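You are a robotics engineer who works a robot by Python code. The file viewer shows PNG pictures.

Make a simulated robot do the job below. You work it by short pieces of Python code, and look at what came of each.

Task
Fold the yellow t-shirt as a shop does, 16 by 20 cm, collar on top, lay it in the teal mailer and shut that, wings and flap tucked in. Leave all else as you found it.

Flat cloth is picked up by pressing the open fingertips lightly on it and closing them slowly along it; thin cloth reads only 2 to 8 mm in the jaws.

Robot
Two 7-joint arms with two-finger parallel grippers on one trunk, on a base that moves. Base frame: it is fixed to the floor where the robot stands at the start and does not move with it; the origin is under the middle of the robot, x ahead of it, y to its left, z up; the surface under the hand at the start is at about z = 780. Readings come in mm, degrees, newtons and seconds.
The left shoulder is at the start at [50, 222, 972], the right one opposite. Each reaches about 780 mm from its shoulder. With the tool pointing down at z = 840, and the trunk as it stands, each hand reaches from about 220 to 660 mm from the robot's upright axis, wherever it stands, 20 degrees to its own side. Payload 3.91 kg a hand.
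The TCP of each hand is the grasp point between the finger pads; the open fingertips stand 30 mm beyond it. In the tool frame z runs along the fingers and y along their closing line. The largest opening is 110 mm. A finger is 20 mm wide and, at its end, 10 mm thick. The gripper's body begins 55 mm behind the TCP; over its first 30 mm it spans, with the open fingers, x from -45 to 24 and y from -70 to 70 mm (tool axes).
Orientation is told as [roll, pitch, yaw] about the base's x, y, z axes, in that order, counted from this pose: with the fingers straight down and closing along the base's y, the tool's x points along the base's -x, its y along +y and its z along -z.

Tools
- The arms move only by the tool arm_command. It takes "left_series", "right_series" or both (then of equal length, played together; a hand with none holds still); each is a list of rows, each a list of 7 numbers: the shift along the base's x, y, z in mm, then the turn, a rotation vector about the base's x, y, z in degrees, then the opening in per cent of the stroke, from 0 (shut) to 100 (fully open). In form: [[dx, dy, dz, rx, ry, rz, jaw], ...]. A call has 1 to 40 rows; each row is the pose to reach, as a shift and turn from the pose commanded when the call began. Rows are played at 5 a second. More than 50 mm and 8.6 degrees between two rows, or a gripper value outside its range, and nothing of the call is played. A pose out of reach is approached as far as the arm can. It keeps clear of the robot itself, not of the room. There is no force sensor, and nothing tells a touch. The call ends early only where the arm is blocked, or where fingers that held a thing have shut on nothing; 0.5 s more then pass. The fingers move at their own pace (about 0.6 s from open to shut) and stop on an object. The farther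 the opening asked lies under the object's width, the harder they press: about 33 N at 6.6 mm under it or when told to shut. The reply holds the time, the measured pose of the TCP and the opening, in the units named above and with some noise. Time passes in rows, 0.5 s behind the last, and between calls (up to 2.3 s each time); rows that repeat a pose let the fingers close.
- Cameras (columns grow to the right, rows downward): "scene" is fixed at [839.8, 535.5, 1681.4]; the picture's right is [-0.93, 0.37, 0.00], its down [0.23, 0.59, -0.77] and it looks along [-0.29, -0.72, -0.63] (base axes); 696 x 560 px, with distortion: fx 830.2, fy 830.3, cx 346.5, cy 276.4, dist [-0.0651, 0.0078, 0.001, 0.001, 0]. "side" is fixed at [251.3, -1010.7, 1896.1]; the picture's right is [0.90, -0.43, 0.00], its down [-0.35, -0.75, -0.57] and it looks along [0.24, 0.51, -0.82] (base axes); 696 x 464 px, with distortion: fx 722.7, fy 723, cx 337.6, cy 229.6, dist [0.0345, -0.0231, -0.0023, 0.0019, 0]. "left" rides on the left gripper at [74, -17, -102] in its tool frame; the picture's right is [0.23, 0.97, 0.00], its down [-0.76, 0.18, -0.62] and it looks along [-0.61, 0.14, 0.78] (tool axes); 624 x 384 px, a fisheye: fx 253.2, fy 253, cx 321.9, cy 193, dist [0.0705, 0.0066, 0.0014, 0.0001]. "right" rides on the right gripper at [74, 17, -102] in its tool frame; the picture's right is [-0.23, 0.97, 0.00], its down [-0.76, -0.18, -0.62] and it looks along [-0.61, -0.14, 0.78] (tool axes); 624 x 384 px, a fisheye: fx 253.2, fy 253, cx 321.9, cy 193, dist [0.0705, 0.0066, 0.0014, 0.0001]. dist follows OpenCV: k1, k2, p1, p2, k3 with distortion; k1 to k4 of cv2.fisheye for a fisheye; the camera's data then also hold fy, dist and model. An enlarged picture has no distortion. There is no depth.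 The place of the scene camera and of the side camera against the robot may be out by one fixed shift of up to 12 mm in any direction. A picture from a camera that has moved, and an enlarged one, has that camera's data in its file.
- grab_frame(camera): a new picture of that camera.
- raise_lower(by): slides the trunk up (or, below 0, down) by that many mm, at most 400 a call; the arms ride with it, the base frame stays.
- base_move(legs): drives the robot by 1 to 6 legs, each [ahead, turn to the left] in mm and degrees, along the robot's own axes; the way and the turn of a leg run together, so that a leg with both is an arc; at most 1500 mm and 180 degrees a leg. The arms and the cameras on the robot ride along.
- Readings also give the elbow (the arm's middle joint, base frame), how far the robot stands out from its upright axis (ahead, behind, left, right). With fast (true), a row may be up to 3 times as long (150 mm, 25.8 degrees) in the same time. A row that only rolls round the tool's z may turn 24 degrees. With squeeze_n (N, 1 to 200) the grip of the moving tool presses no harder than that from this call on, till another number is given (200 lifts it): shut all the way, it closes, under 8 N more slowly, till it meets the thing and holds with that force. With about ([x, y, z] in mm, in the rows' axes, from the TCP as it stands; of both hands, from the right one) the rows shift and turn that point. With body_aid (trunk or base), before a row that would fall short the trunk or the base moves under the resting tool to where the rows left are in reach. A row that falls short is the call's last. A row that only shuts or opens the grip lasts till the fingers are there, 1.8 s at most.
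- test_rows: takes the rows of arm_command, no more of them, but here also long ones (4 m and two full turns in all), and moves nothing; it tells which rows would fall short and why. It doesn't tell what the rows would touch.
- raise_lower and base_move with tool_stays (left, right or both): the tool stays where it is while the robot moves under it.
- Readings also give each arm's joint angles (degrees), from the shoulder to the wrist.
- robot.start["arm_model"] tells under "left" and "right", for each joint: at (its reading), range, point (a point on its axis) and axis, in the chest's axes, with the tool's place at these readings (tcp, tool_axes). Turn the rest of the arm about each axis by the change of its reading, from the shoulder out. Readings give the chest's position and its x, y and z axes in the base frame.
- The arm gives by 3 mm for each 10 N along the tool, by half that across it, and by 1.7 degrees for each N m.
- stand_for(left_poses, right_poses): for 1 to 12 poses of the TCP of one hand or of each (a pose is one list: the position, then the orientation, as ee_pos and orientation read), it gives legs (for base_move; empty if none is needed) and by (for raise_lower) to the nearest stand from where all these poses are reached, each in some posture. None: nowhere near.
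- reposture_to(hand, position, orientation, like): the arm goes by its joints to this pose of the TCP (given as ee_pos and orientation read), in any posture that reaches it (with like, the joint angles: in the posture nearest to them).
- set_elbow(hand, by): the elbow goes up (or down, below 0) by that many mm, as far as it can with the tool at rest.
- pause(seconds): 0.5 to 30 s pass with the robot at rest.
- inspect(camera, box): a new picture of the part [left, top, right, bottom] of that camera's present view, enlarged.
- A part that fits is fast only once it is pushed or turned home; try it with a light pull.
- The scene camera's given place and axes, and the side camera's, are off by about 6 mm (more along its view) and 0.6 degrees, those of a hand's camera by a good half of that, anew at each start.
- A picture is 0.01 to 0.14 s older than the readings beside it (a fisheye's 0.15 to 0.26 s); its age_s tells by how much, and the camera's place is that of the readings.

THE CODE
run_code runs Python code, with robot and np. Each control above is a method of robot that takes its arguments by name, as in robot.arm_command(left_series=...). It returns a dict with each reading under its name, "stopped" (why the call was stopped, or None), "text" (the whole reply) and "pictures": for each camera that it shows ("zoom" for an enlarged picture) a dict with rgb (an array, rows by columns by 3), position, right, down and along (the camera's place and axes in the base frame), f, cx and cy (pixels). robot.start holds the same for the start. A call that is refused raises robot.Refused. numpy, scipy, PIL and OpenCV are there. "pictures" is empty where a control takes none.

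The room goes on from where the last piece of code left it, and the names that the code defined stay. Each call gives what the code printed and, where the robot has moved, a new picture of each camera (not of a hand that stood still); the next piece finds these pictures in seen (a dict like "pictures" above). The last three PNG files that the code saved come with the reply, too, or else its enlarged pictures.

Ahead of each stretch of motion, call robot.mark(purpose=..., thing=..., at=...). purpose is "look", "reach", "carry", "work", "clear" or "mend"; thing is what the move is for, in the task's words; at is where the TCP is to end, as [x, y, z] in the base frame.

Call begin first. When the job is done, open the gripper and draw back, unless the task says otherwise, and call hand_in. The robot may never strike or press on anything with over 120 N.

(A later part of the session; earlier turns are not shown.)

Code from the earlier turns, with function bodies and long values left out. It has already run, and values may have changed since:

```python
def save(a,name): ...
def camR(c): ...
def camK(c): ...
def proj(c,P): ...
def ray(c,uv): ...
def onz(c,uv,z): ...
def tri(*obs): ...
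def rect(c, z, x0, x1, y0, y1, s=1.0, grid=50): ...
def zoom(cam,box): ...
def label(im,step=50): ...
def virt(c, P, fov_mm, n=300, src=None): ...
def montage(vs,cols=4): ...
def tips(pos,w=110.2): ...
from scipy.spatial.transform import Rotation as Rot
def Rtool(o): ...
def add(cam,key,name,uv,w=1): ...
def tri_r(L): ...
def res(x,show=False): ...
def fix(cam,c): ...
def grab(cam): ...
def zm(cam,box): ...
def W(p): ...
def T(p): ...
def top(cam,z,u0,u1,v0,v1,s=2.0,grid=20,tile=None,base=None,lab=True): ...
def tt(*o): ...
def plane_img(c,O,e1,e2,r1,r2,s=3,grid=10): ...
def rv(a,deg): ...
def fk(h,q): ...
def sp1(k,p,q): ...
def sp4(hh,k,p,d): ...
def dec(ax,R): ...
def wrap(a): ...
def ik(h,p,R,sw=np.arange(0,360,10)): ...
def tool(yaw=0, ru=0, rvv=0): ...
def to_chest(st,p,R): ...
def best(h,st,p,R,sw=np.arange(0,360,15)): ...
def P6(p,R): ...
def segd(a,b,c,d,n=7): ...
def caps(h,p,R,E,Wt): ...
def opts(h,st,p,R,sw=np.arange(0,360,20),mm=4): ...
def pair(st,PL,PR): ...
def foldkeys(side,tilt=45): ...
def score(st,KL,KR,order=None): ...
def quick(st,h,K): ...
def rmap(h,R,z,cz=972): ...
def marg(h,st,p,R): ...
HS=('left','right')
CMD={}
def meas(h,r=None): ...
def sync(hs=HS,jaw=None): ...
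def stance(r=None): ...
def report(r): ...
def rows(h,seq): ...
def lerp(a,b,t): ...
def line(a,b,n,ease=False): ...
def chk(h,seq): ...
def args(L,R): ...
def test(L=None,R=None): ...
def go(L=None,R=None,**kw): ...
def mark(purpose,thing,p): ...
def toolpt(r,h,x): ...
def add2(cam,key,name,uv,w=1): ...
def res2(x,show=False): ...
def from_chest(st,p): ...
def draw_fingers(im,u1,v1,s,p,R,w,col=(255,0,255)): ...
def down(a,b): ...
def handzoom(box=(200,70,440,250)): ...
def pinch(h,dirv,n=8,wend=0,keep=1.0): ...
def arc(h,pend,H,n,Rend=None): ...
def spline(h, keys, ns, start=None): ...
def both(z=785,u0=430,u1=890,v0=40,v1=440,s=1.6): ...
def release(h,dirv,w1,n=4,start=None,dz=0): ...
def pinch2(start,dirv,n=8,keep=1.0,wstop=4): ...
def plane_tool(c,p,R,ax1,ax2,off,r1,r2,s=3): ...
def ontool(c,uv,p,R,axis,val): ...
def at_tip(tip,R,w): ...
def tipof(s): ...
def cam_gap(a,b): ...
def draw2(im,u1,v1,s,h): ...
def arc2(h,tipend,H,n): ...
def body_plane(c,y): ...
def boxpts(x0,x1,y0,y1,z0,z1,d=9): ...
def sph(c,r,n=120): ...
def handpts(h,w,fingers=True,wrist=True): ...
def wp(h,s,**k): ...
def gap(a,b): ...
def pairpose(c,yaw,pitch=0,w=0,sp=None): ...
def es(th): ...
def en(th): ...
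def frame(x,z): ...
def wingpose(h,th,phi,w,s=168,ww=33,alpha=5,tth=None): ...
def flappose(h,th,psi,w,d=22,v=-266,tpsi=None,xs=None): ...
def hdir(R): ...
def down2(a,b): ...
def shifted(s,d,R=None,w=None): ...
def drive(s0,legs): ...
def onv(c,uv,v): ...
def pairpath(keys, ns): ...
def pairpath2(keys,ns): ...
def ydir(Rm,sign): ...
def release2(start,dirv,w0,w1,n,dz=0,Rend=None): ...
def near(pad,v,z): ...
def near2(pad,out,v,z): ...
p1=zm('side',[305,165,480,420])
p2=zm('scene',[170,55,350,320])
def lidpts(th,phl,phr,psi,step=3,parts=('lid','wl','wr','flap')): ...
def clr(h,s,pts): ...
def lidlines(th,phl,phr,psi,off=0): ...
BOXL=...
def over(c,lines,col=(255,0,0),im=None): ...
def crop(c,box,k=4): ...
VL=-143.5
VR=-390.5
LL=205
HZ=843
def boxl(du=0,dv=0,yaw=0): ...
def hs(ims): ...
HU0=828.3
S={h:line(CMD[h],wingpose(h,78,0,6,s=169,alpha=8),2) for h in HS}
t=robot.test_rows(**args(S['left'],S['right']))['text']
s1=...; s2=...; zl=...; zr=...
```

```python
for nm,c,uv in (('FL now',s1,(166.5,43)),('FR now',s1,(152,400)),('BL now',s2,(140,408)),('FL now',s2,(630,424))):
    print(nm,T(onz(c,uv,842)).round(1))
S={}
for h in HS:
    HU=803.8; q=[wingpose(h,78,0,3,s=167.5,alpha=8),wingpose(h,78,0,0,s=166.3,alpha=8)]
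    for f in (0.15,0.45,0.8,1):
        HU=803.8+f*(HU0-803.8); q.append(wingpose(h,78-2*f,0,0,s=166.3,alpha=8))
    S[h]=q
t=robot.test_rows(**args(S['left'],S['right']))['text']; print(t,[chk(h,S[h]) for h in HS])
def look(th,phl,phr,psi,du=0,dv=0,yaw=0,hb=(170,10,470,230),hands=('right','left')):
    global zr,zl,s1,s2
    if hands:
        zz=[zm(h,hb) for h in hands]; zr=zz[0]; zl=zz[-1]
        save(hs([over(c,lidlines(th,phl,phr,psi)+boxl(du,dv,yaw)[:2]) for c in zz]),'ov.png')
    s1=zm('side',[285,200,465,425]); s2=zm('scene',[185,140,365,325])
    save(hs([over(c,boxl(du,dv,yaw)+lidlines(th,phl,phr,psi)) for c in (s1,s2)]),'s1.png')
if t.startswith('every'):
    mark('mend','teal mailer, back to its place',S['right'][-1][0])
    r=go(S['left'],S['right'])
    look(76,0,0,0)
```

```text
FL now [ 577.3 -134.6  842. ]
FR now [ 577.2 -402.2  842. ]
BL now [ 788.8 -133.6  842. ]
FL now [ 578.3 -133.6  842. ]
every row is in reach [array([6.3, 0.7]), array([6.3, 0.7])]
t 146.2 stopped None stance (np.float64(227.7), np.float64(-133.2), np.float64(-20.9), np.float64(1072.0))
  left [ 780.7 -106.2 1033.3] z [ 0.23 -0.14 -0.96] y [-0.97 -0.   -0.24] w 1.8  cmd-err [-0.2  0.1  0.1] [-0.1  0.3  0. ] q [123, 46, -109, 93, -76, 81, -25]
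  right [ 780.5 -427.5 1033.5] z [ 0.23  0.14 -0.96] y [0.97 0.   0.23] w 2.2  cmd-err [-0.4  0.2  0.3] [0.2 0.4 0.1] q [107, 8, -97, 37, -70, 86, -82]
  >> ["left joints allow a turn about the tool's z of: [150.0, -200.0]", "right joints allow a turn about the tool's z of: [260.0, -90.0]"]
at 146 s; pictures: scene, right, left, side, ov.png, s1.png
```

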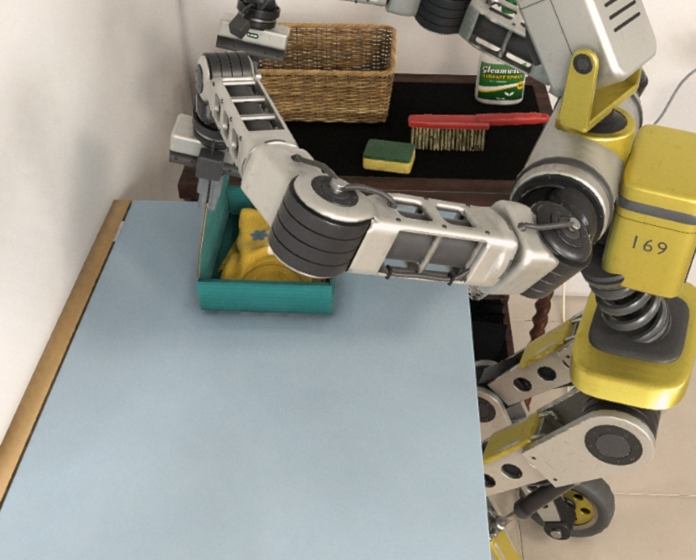

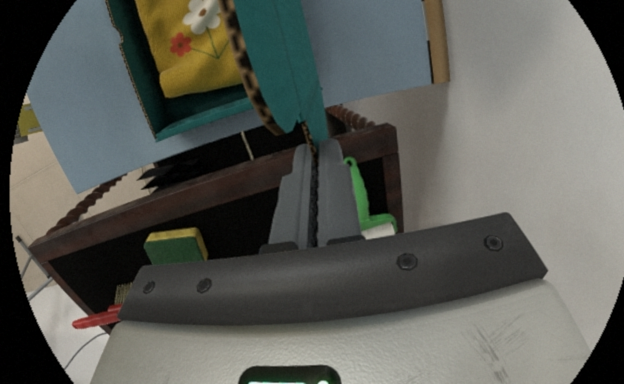

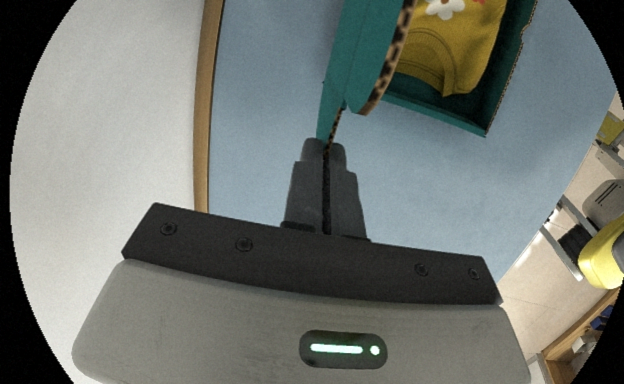

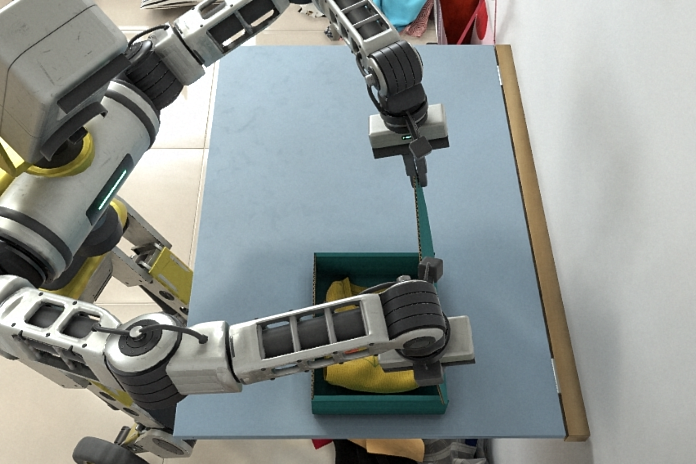

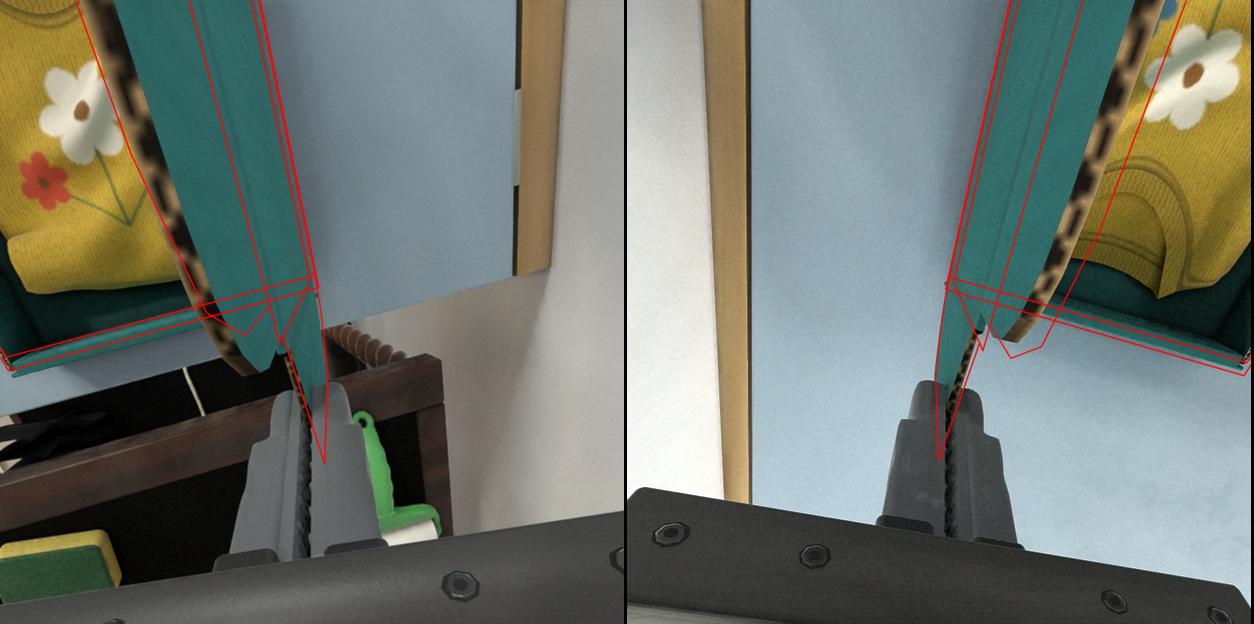

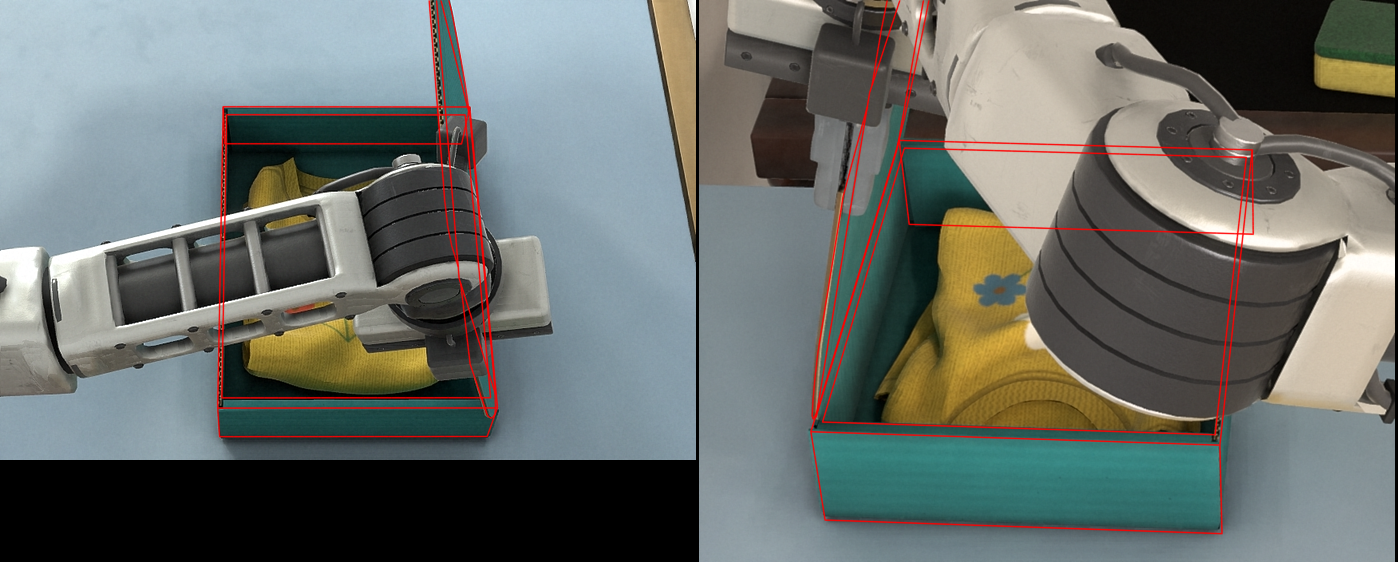

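```python
HU=HU0
n=12; f=np.arange(1,n+1)/n
S={h:[wingpose(h,76+9*x**1.5,93*x,0,s=166.3,alpha=8) for x in f] for h in HS}
t=robot.test_rows(**args(S['left'],S['right']))['text']; print(t,[chk(h,S[h]) for h in HS],[round(gap(a,b)) for a,b in zip(S['left'],S['right'])])
print([clr('right',s,lidpts(76+9*x**1.5,0,0,0,parts=('lid','flap'))) for s,x in zip(S['right'],f)])
if t.startswith('every'):
    mark('work','wings of the teal mailer',S['right'][-1][0])
    r=go(S['left'],S['right'])
    look(85,93,93,0)
```

```text
every row is in reach [array([6.3, 7.8]), array([6.3, 7.8])] [153, 158, 166, 173, 182, 190, 179, 166, 155, 145, 137, 125]
[21.6, 21.6, 21.6, 21.6, 21.6, 21.6, 21.6, 21.6, 21.6, 21.4, 20.3, 16.6]
t 149.2 stopped None stance (np.float64(227.8), np.float64(-133.3), np.float64(-20.9), np.float64(1071.6))
  left [ 774.3 -145.6 1035.2] z [ 0.22  0.01 -0.97] y [ 0.05 -1.    0.  ] w 1.8  cmd-err [ 0.1 -0.2  0.2] [ 0.1  0.1 -0.2] q [126, 32, -115, 86, -72, 84, 71]
  right [ 774.2 -388.3 1035.4] z [ 0.22 -0.01 -0.97] y [-0.05 -1.   -0.01] w 2.2  cmd-err [-0.   0.3  0.4] [0.  0.1 0.1] q [113, 4, -108, 44, -67, 84, 21]
  >> ["left joints allow a turn about the tool's z of: [240.0, -110.0]", "right joints allow a turn about the tool's z of: [160.0, -190.0]"]
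at 149 s; pictures: scene, right, left, side, ov.png, s1.png
```

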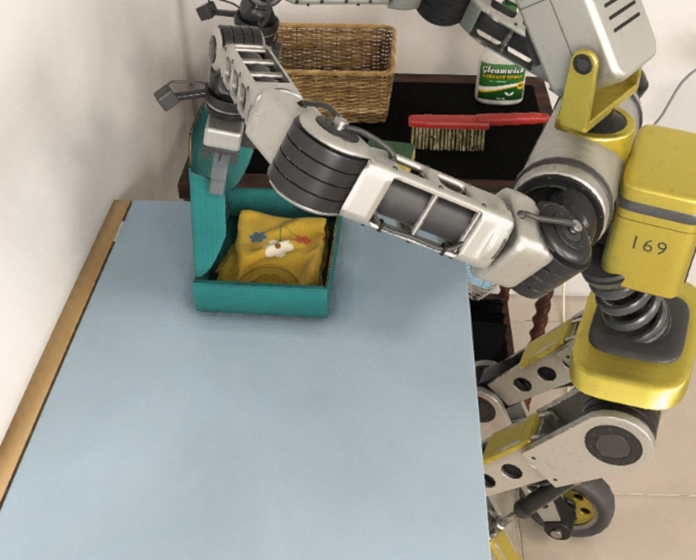

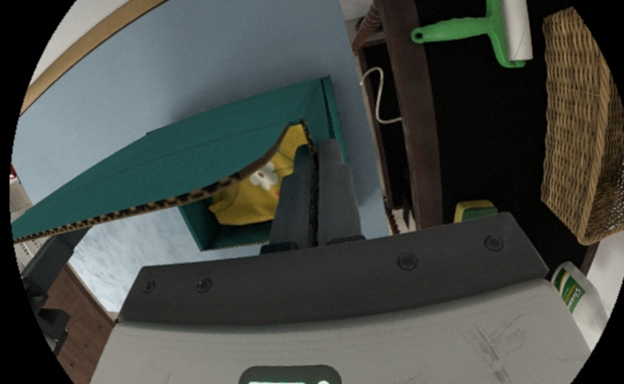

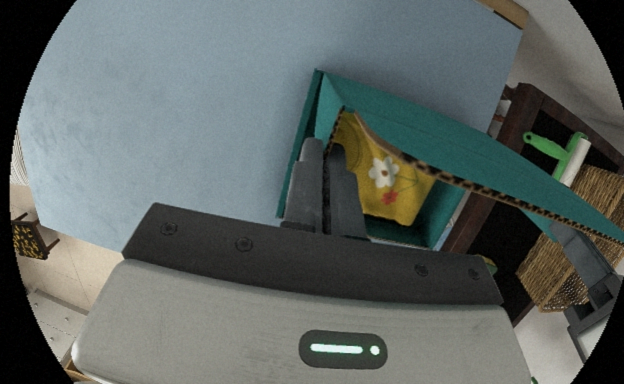

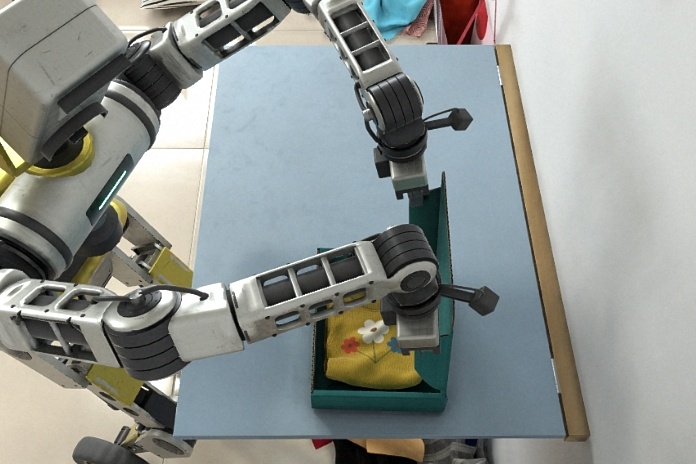

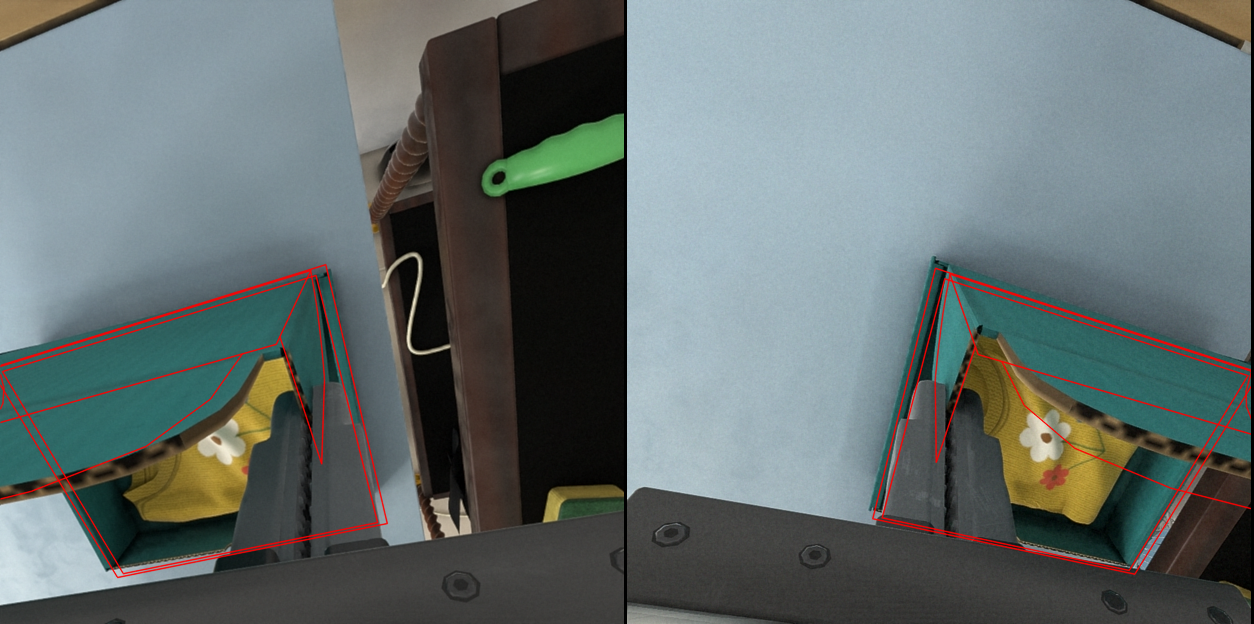

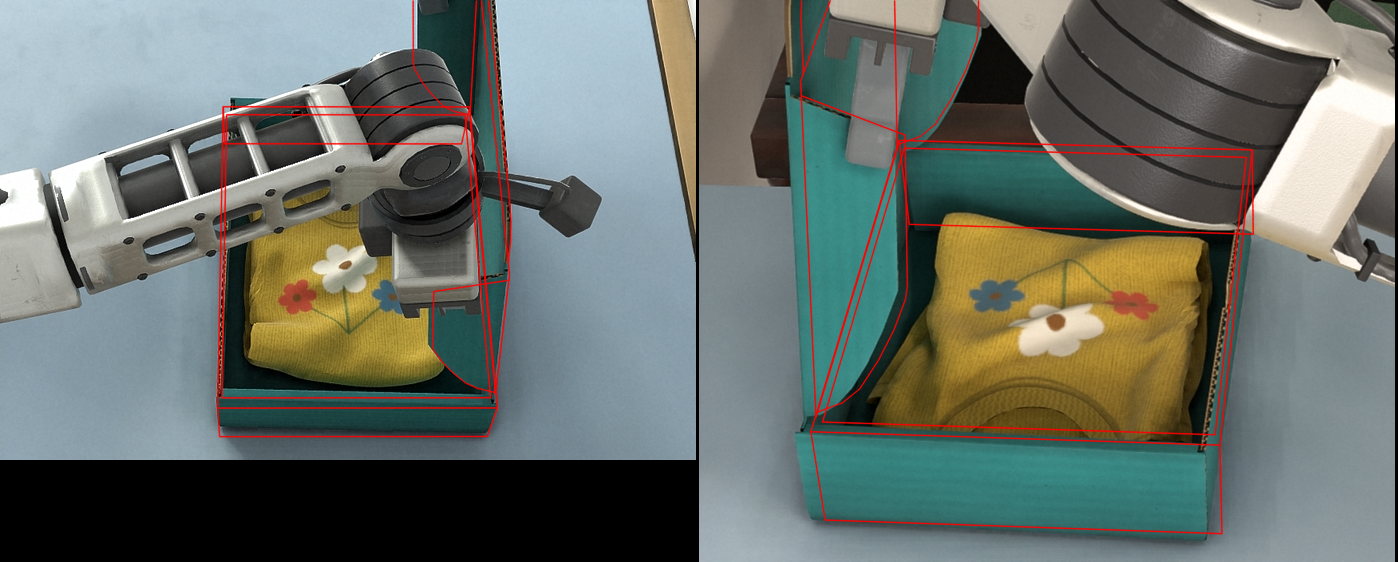

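```python
S={h:[(CMD[h][0],CMD[h][1],w) for w in (16,40,66)] for h in HS}
mark('clear','wings of the teal mailer',CMD['right'][0])
r=go(S['left'],S['right'])
look(88,70,70,0,du=3,dv=4,yaw=-2)
```

```text
t 150.1 stopped None stance (np.float64(227.8), np.float64(-133.3), np.float64(-20.9), np.float64(1071.6))
  left [ 773.6 -145.6 1034.8] z [ 0.22  0.01 -0.97] y [ 0.05 -1.    0.  ] w 66.6  cmd-err [-0.6 -0.2 -0.2] [ 0.2  0.1 -0.2] q [126, 32, -115, 87, -72, 84, 72]
  right [ 774.4 -388.5 1035.4] z [ 0.22 -0.01 -0.98] y [-0.05 -1.   -0.  ] w 65.9  cmd-err [0.1 0.  0.4] [-0.2  0.2  0.1] q [113, 3, -108, 44, -67, 84, 20]
  >> ["left joints allow a turn about the tool's z of: [240.0, -110.0]", "right joints allow a turn about the tool's z of: [160.0, -190.0]"]
at 150 s; pictures: scene, right, left, side, ov.png, s1.png
```

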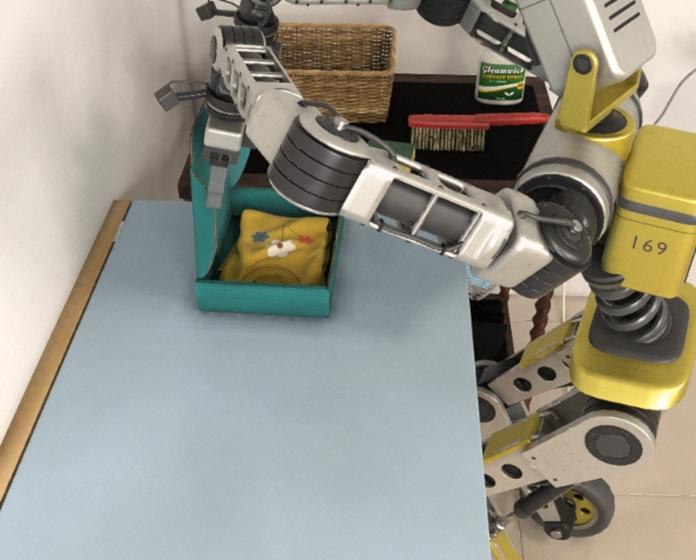

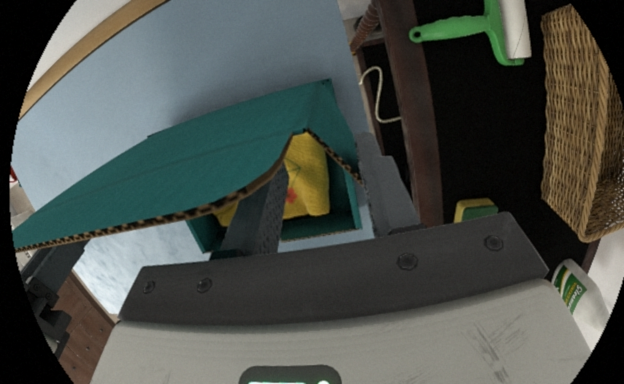

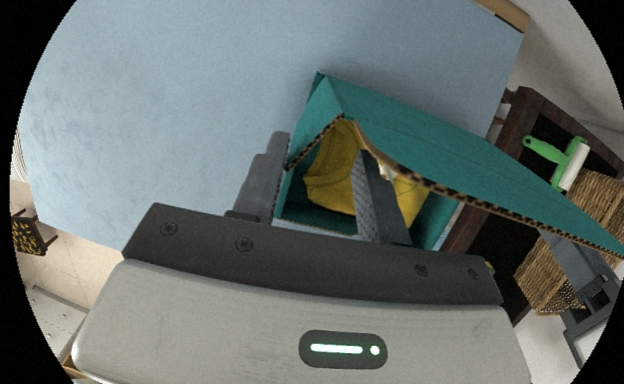

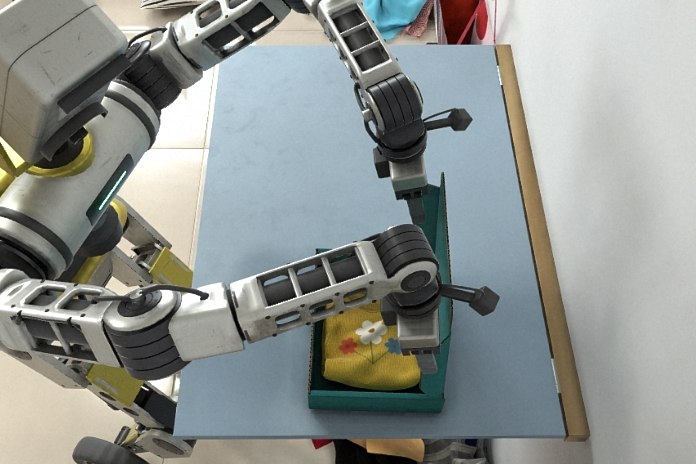

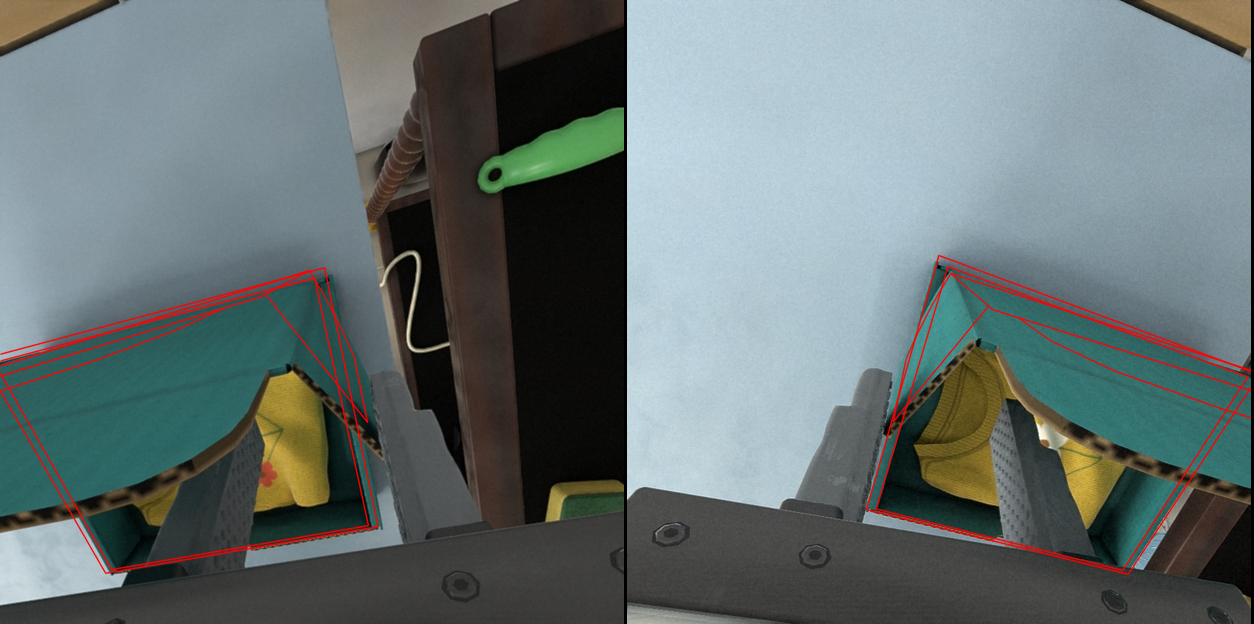

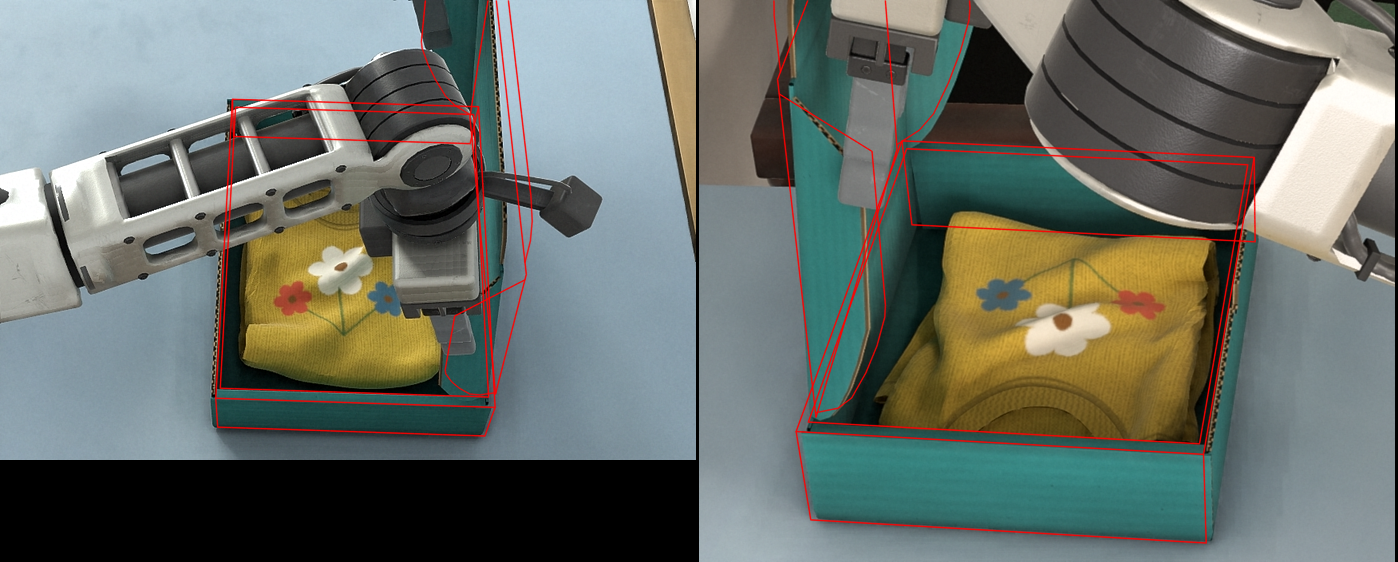

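```python
S={h:[(CMD[h][0],CMD[h][1],84)] for h in HS}
mark('clear','wings of the teal mailer',CMD['right'][0])
r=go(S['left'],S['right'])
zr=zm('right',(240,60,440,220)); zl=zm('left',(220,60,420,220))
save(hs([label(zr['rgb']),label(zl['rgb'])]),'hz.png')
s1=zm('side',[285,200,465,425]); s2=zm('scene',[185,140,365,325])
save(hs([label(s1['rgb']),label(s2['rgb'])]),'s1.png')
```

```text
t 150.7 stopped None stance (np.float64(227.9), np.float64(-133.3), np.float64(-20.9), np.float64(1071.7))
  left [ 773.7 -145.5 1034.9] z [ 0.22  0.01 -0.97] y [ 0.05 -1.    0.  ] w 84.6  cmd-err [-0.6 -0.  -0.1] [ 0.2  0.1 -0.2] q [126, 32, -115, 87, -72, 84, 72]
  right [ 774.2 -388.5 1035.4] z [ 0.23 -0.01 -0.97] y [-0.05 -1.   -0.  ] w 83.9  cmd-err [-0.   0.1  0.4] [-0.1 -0.4  0.1] q [113, 4, -108, 45, -67, 83, 21]
  >> ["left joints allow a turn about the tool's z of: [240.0, -110.0]", "right joints allow a turn about the tool's z of: [160.0, -190.0]"]
at 151 s; pictures: scene, right, left, side, hz.png, s1.png
```

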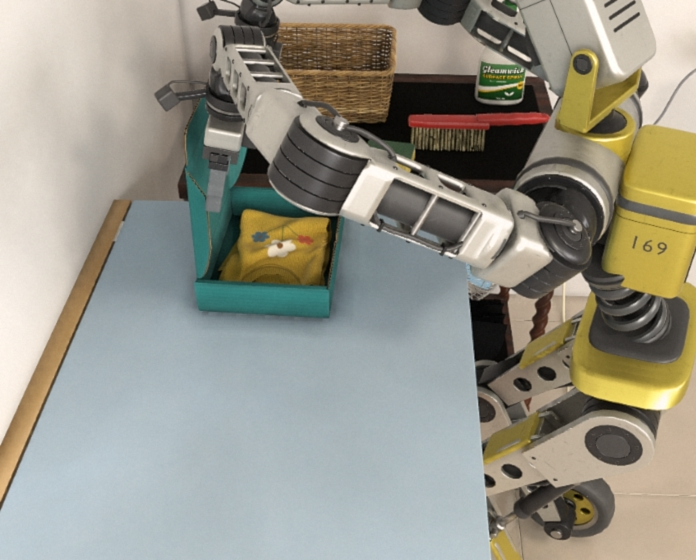

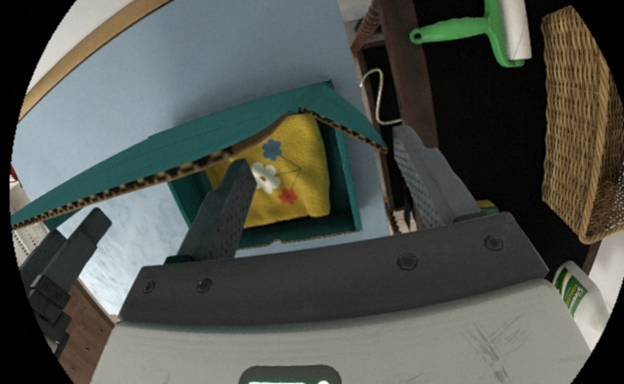

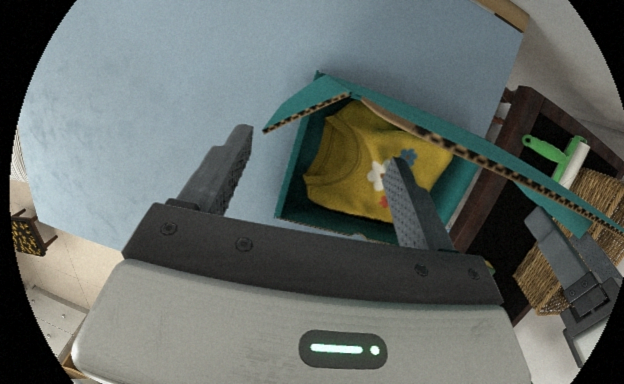

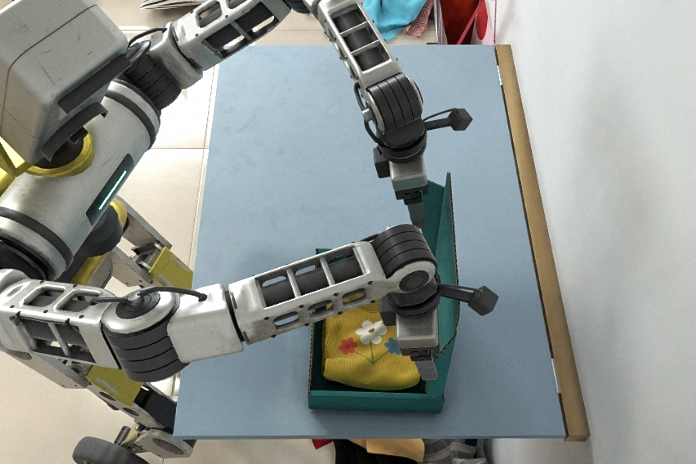

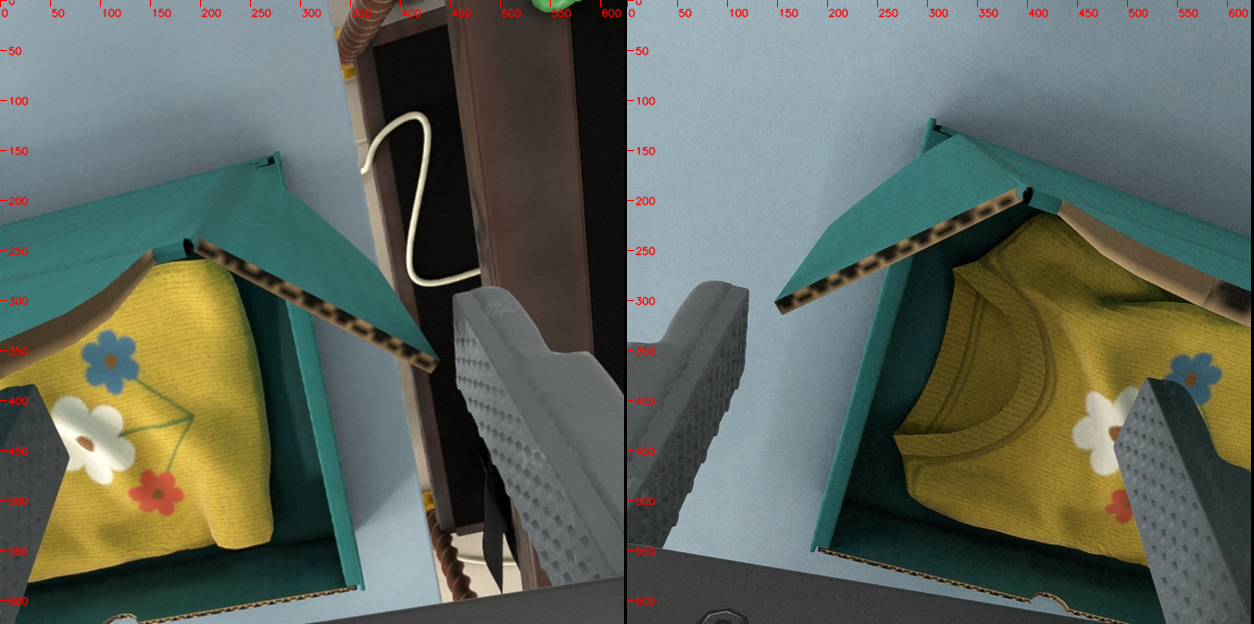

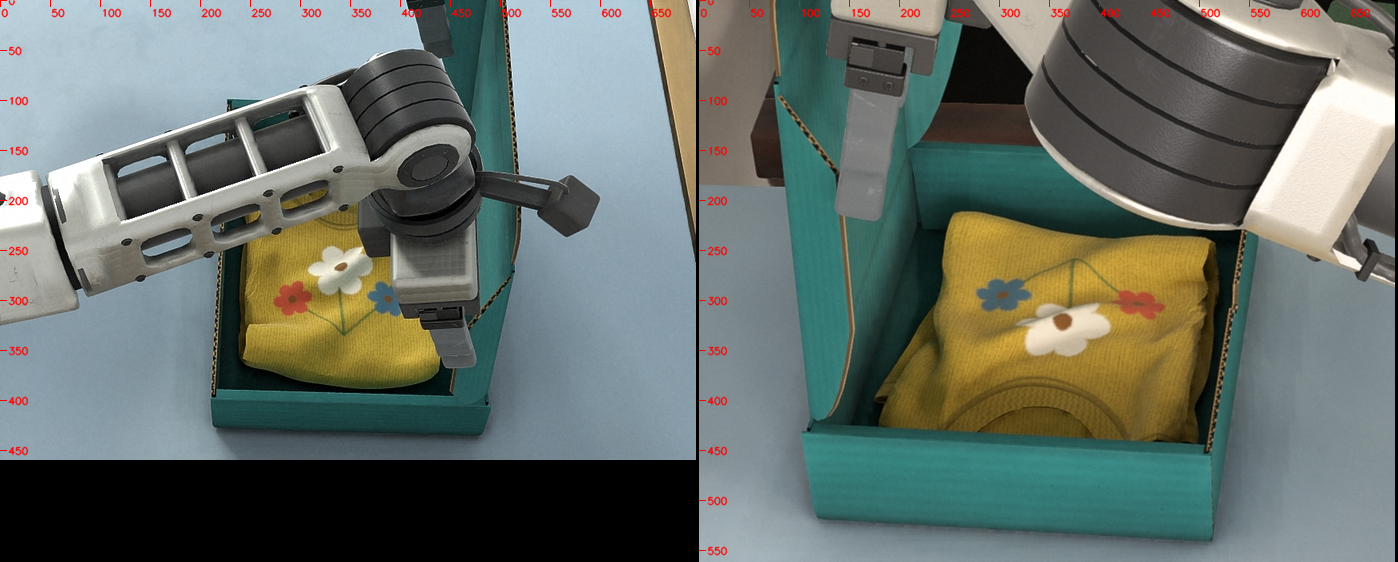

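```python
from scipy.optimize import least_squares
BX=dict(du=-1.,dv=4.,yaw=-2.)
BC=np.array([723.75,-267,0.])
def bxp(p,b=None):
    b=b or BX; return (np.array(p,float)-BC)@rv([0,0,1],b['yaw']).T+BC+[b['du'],b['dv'],0]
def bx(s): return (bxp(s[0]),rv([0,0,1],BX['yaw'])@s[1],s[2])
Yv=np.array([0,1.,0])
def feat(n,q):
    O=np.array([HU,0,HZ]); th=q.get('th',90)
    if n in ('FL','FR','BL','BR','FLb','FRb','BLb','BRb'): p=[618.5 if n[0]=='F' else 829,-133 if n[1]=='L' else -401,780.7 if len(n)==3 else 842]
    elif n[0]=='w':
        sg=1 if n[1]=='l' else -1; f=np.radians(q['ph'+n[1]]); s,w={'r':(198.5,1.5),'o':(180,48),'k':(89,48)}[n[2]]
        p=O+(VL if sg>0 else VR)*Yv+s*es(th)+w*(np.cos(f)*sg*Yv+np.sin(f)*en(th))
    elif n[0]=='f':
        ps=np.radians(q.get('psi',0)); v,d={'l':(-149,0),'r':(-385,0),'L':(-170,51),'R':(-364,51)}[n[1]]
        p=O+v*Yv+LL*es(th)+d*(np.cos(ps)*es(th)+np.sin(ps)*en(th))
    return bxp(p,q)
def fitbox(obs,free,**q0):
    q0={**BX,**q0}
    def res(x):
        q={**q0,**dict(zip(free,x))}; o=[]
        for c,n,uv in obs:
            P=W(feat(n,q)); D=np.linalg.norm(P-np.array(c['position'])); o+=list((proj(c,P)-uv)*D/c['f'])
        return np.array(o)
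    r_=least_squares(res,[q0[k] for k in free],loss='soft_l1'); q={**q0,**dict(zip(free,r_.x))}
    print({k:round(float(q[k]),1) for k in free},res(r_.x).reshape(-1,2).round(1).tolist()); return q
obs=[(s1,'FL',(226.5,98.5)),(s1,'FR',(210,395)),(s1,'BR',(490,402)),(s2,'BL',(802-699,432)),(s2,'FL',(1211-699,453)),
     (zr,'BR',(278,152)),(zr,'FR',(363,588)),(zl,'BL',(931-627,118)),(zl,'FL',(811-627,549)),
     (zr,'wrr',(200,245)),(zr,'wro',(436,366)),(zl,'wlr',(1020-627,193)),(zl,'wlo',(778-627,307)),(s2,'wlr',(782-699,96)),(s1,'wrr',(513,273))]
q=fitbox(obs,['du','dv','yaw','th','phl','phr'],th=88,phl=48,phr=48)
```

```text
{'du': -0.7, 'dv': 3.7, 'yaw': -2.1, 'th': 87.2, 'phl': 45.8, 'phr': 42.9} [[1.2, 0.3], [-0.0, 2.2], [-0.5, 4.3], [0.3, -0.7], [-0.5, 0.5], [-4.1, -1.2], [-2.7, 1.1], [1.7, 0.7], [-0.5, 2.7], [-2.1, -0.0], [-1.5, -0.8], [-0.7, 0.5], [-0.3, 0.2], [-1.9, -1.6], [-1.6, 4.3]]
at 151 s; pictures: none, as the robot has not moved
```

```python
BX=dict(du=-0.7,dv=3.5,yaw=-2.1)
def ef(th,psi): return np.cos(np.radians(psi))*es(th)+np.sin(np.radians(psi))*en(th)
def fpose(th,psi,w,d=26,v=-255,beta=25,tpsi=None,back=0,xs=-1):
    e=ef(th,psi if tpsi is None else tpsi); b=np.radians(beta); z=-(np.cos(b)*e+np.sin(b)*Yv)
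    tip=np.array([HU,v,HZ])+LL*es(th)+d*ef(th,psi)-back*z
    return bx(at_tip(tip,frame(xs*Yv,z),w))
def vpose(h,th,phi,s=165,wB=32,chord=35,jaw=60,tth=None,out=0,tilt=4):
    # finger B's pad edge on the wing's outer face, finger A behind the lid
    sg=1 if h=='left' else -1; f=np.radians(phi); c=np.radians(chord); t2=th if tth is None else tth; a_=sg*Yv
    B=np.array([HU,VL if sg>0 else VR,HZ])+s*es(th)+wB*(np.cos(f)*a_+np.sin(f)*en(th))+(1.5+out)*(np.sin(f)*a_-np.cos(f)*en(th))
    Q=rv(en(t2),0)
    y=np.cos(c)*a_+np.sin(c)*en(t2); x=-np.sin(c)*a_+np.cos(c)*en(t2); z=-es(t2)
    Q=rv(np.cross(z,-a_),tilt); x,y,z=Q@x,Q@y,Q@z
    tip=B-10*x-jaw/2*y
    return bx(at_tip(tip,frame(-x if VX[h]<0 else x,z),jaw))
VX={'left':-1,'right':-1}
for h in HS:
    P=vpose(h,80,45); print(h,'x',P[1][:,0].round(2),'now x',CMD[h][1][:,0].round(2), 'angle',np.degrees(Rot.from_matrix(P[1]@CMD[h][1].T).magnitude()).round())
    VX[h]=1; P=vpose(h,80,45); print(h,'x',P[1][:,0].round(2),'angle',np.degrees(Rot.from_matrix(P[1]@CMD[h][1].T).magnitude()).round())
st=stance()
for dz in (0,50,100):
    s_=(st[0],st[1],st[2],st[3]+dz)
    for beta in (0,25,40):
        print(dz,beta,[round(marg('left',s_,*P[:2])) for P in (fpose(87,0,40,tpsi=20,back=45,beta=beta),fpose(87,20,0,beta=beta),fpose(87,60,0,beta=beta),fpose(87,90,0,beta=beta),fpose(90,125,0,beta=beta),fpose(90,140,0,beta=beta),fpose(70,60,0,beta=beta))])
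```

```text
left x [0.83 0.54 0.1 ] now x [0.97 0.05 0.22] angle 31.0
left x [-0.83 -0.54 -0.1 ] angle 150.0
right x [ 0.79 -0.6   0.1 ] now x [ 0.97 -0.05  0.22] angle 35.0
right x [-0.79  0.6  -0.1 ] angle 146.0
0 0 [29, 28, 31, 22, 35, 30, 20]
0 25 [42, 47, 28, 0, 40, 54, 7]
0 40 [49, 54, 26, -9, 38, 50, -9]
50 0 [29, 34, 28, 29, 34, 32, 19]
50 25 [47, 45, 20, 10, 46, 52, 1]
50 40 [52, 53, 17, 7, 43, 56, -9]
100 0 [35, 33, 26, 31, 33, 28, 23]
100 25 [45, 50, 10, 18, 52, 48, 9]
100 40 [48, 50, 9, 17, 50, 58, -9]
at 151 s; pictures: none, as the robot has not moved
```

```python
VX={'left':-1,'right':-1}
def allpts(th,phl,phr,psi,**k): return bxp(lidpts(th,phl,phr,psi,**k))
for xs in (-1,1):
  for beta in (0,12):
    pre=fpose(87.2,0,40,tpsi=20,back=42,beta=beta,xs=xs)
    up=at_tip([778,-150,1085],lerp(CMD['left'],pre,0.15)[1],50)
    ks=[up,pre]; L=spline('left',ks,[3,10])
    L+=[fpose(87.2,8,30,tpsi=20,back=15,beta=beta,xs=xs),fpose(87.2,20,0,beta=beta,xs=xs)]+[fpose(87.2,p,0,beta=beta,xs=xs) for p in np.linspace(20,130,15)[1:]]
    print(xs,beta,chk('left',L),robot.test_rows(**args(L,None))['text'][:400])
    print([round(marg('left',st,*P[:2])) for P in L[12::2]])
```

```text
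-1 0 [33.5  8.1] left hand would fall short: row 16, 17, 18, 19, 20, 21, 22, 23, 24, 25, 26, 27, 28, 29 (row 16: the arm would meet the other arm; short by 6.0 mm and 6.0 degrees; another posture of the arm reaches the last pose; with body_aid the robot looks for a place from which the rows are in reach)
[28, 28, 34, 34, 28, 17, 22, 30, 28]
-1 12 [33.5  8.2] left hand would fall short: row 26, 27, 28, 29 (row 26: joint 3, 5 at its end (1 is at the shoulder); short by 5.0 mm and 4.0 degrees; another posture of the arm reaches the last pose; with body_aid the robot looks for a place from which the rows are in reach)
[36, 37, 39, 39, 28, 12, 21, 38, 40]
1 0 [33.5  7.9] left hand would fall short: row 22, 23, 24, 25, 26, 27, 28, 29 (row 22: joint 5, 7 at its end (1 is at the shoulder); short by 7.0 mm and 6.0 degrees; another posture of the arm reaches the last pose; with body_aid the robot looks for a place from which the rows are in reach)
[22, 19, 7, 5, 20, 17, 12, 4, 6]
1 12 [33.6  7.9] left hand would fall short: row 22, 23, 24, 25, 26, 27, 28, 29 (row 22: joint 5, 7 at its end (1 is at the shoulder); short by 5.0 mm and 4.0 degrees; another posture of the arm reaches the last pose; with body_aid the robot looks for a place from which the rows are in reach)
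[23, 20, 11, 11, 18, 12, 13, 8, 10]
at 151 s; pictures: scene, side
```

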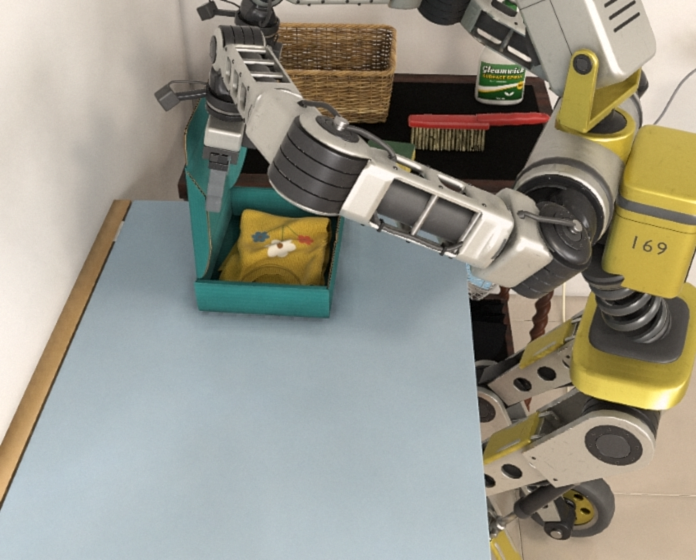

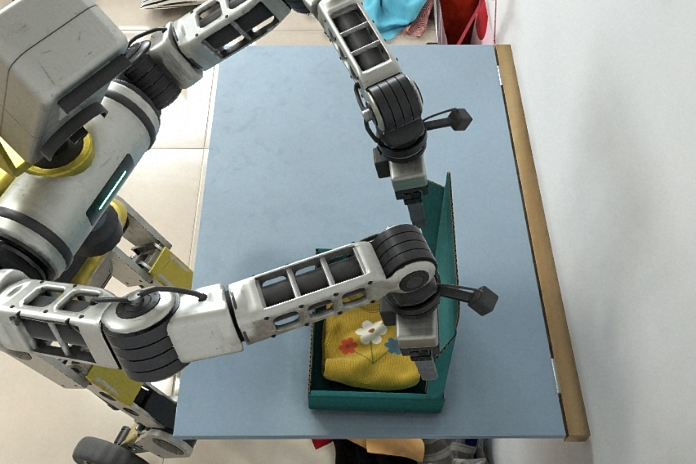

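```python
def rwait(): 
    P=vpose('right',80,44,tth=68,out=22); return P
rw=rwait(); print(tipof(rw), marg('right',st,*rw[:2]))
def rpath(n):
    c=CMD['right']
    k1=at_tip(tipof(c)+[-6,-4,42],lerp(c,rw,0.25)[1],66)
    k2=at_tip(tipof(rw)+[-10,-22,40],rw[1],60)
    s=spline('right',[k1,k2],[3,4]); return s+[s[-1]]*(n-len(s))
for v in (-215,-255):
  for beta in (-8,0,6,12):
    pre=fpose(87.2,0,40,tpsi=20,back=42,beta=beta,v=v)
    up=at_tip([778,-150,1085],lerp(CMD['left'],pre,0.15)[1],50)
    L=spline('left',[up,pre],[3,10])
    L+=[fpose(87.2,8,30,tpsi=20,back=15,beta=beta,v=v),fpose(87.2,20,0,beta=beta,v=v)]+[fpose(90,p,0,beta=beta,v=v) for p in np.arange(28,133,8)]
    R=rpath(len(L))
    print(v,beta,robot.test_rows(**args(L,R))['text'][:200])
print([(i+16,p) for i,p in enumerate(np.arange(28,133,8))])
```

```text
[ 811.41996981 -410.88762859 1015.30167651] 31.35016037428835
-215 -8 left hand would fall short: row 28, 29 (row 28: joint 3, 6 at its end (1 is at the shoulder); short by 10.0 mm and 11.0 degrees; another posture of the arm reaches the last pose; with body_aid the rob
-215 0 left hand would fall short: row 27, 28, 29 (row 27: joint 3, 5 at its end (1 is at the shoulder); short by 4.0 mm and 3.0 degrees; another posture of the arm reaches the last pose; with body_aid the r
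-215 6 left hand would fall short: row 26, 27, 28, 29 (row 26: joint 3, 5 at its end (1 is at the shoulder); short by 3.0 mm and 3.0 degrees; another posture of the arm reaches the last pose; with body_aid t
-215 12 left hand would fall short: row 25, 26, 27, 28, 29 (row 25: joint 3, 5 at its end (1 is at the shoulder); short by 4.0 mm and 3.0 degrees; another posture of the arm reaches the last pose; with body_a
-255 -8 left hand would fall short: row 28, 29 (row 28: joint 3, 6 at its end (1 is at the shoulder); short by 6.0 mm and 6.0 degrees; another posture of the arm reaches the last pose; with body_aid the robot
-255 0 left hand would fall short: row 28, 29 (row 28: joint 3, 5, 6 at its end (1 is at the shoulder); short by 7.0 mm and 8.0 degrees; another posture of the arm reaches the last pose; with body_aid the ro
-255 6 left hand would fall short: row 27, 28, 29 (row 27: joint 3, 5 at its end (1 is at the shoulder); short by 6.0 mm and 5.0 degrees; another posture of the arm reaches the last pose; with body_aid the r
-255 12 left hand would fall short: row 26, 27, 28, 29 (row 26: joint 3, 5 at its end (1 is at the shoulder); short by 5.0 mm and 4.0 degrees; another posture of the arm reaches the last pose; with body_aid t
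[(16, np.int64(28)), (17, np.int64(36)), (18, np.int64(44)), (19, np.int64(52)), (20, np.int64(60)), (21, np.int64(68)), (22, np.int64(76)), (23, np.int64(84)), (24, np.int64(92)), (25, np.int64(100)), (26, np.int64(108)), (27, np.int64(116)), (28, np.int64(124)), (29, np.int64(132))]
at 151 s; pictures: scene, side
```

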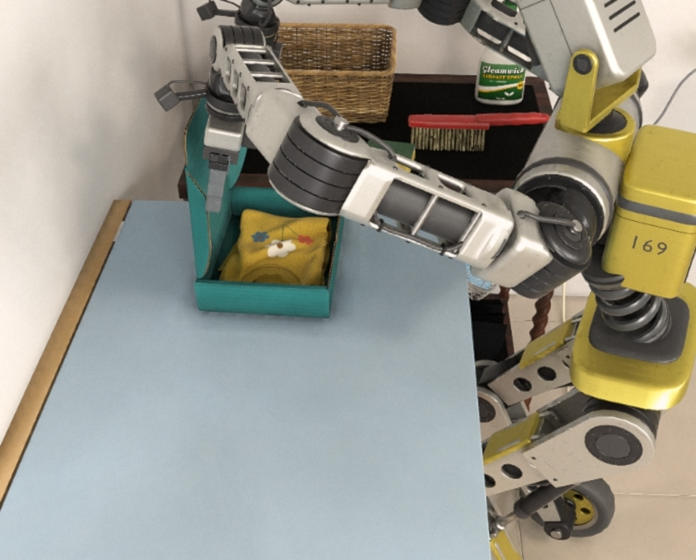

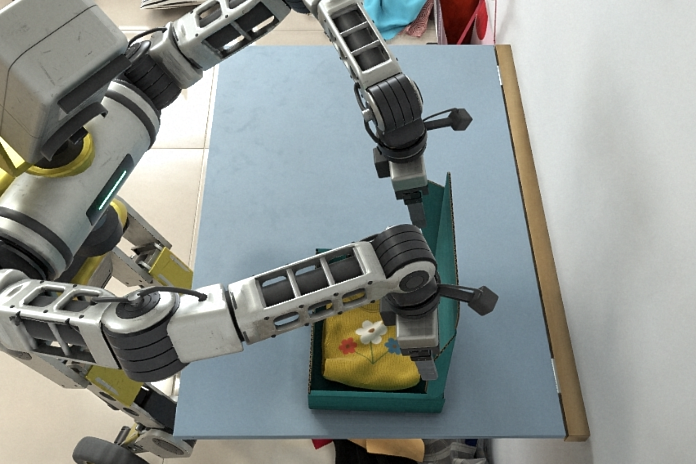

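```python
def lidpt(h,th,a,b,s):
    sg=1 if h=='left' else -1
    return bxp(np.array([HU,VL if sg>0 else VR,HZ])+a*sg*Yv+b*en(th)+s*es(th))
Rv=vpose('right',87,43,tth=68)[1]
rw=at_tip(lidpt('right',87,52,32,216),Rv,50)
c=CMD['right']
k1=at_tip(tipof(c)+[-8,-6,44],lerp(c,rw,0.3)[1],62)
R=spline('right',[k1,rw],[3,3])
pre=fpose(87.2,0,36,tpsi=20,back=42,beta=0,v=-255)
c=CMD['left']
k1=at_tip(tipof(c)+[-14,-2,52],lerp(c,pre,0.2)[1],62)
k2=at_tip([772,-190,1105],lerp(c,pre,0.65)[1],40)
L=spline('left',[k1,k2,pre],[3,5,4]); R+=[R[-1]]*(len(L)-len(R))
pts=allpts(87.2,46,43,0)
print(tipof(pre),tipof(rw))
print([clr('right',s,pts) for s in [CMD['right']]+R]); print([clr('left',s,pts) for s in [CMD['left']]+L]); print([round(gap(a,b)) for a,b in zip(L,R)])
L2=[fpose(87.2,8,30,tpsi=20,back=15,beta=0),fpose(87.2,20,0,beta=0)]+[fpose(90,p,0,beta=0) for p in np.arange(28,117,8)]
print([round(gap(a,R[-1])) for a in L2])
print(chk('left',L),chk('right',R),robot.test_rows(**args(L+L2,R+[R[-1]]*len(L2)))['text'][:300])
```

```text
[ 800.42806606 -254.32926019 1112.44247009] [ 777.86715519 -441.12799994 1057.02922891]
[5.0, 6.1, 20.3, 21.2, 15.6, 14.6, 32.1, 32.1, 32.1, 32.1, 32.1, 32.1, 32.1]
[5.1, 8.8, 25.9, 38.7, 37.3, 28.2, 20.1, 20.7, 22.6, 22.5, 21.9, 20.1, 19.3]
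[127, 126, 126, 130, 143, 160, 152, 132, 114, 96, 78, 61]
[47, 41, 39, 33, 37, 48, 54, 62, 73, 86, 101, 117, 133, 139]
[20.9  8.6] [21.5  8.2] every row is in reach
at 151 s; pictures: scene, side
```

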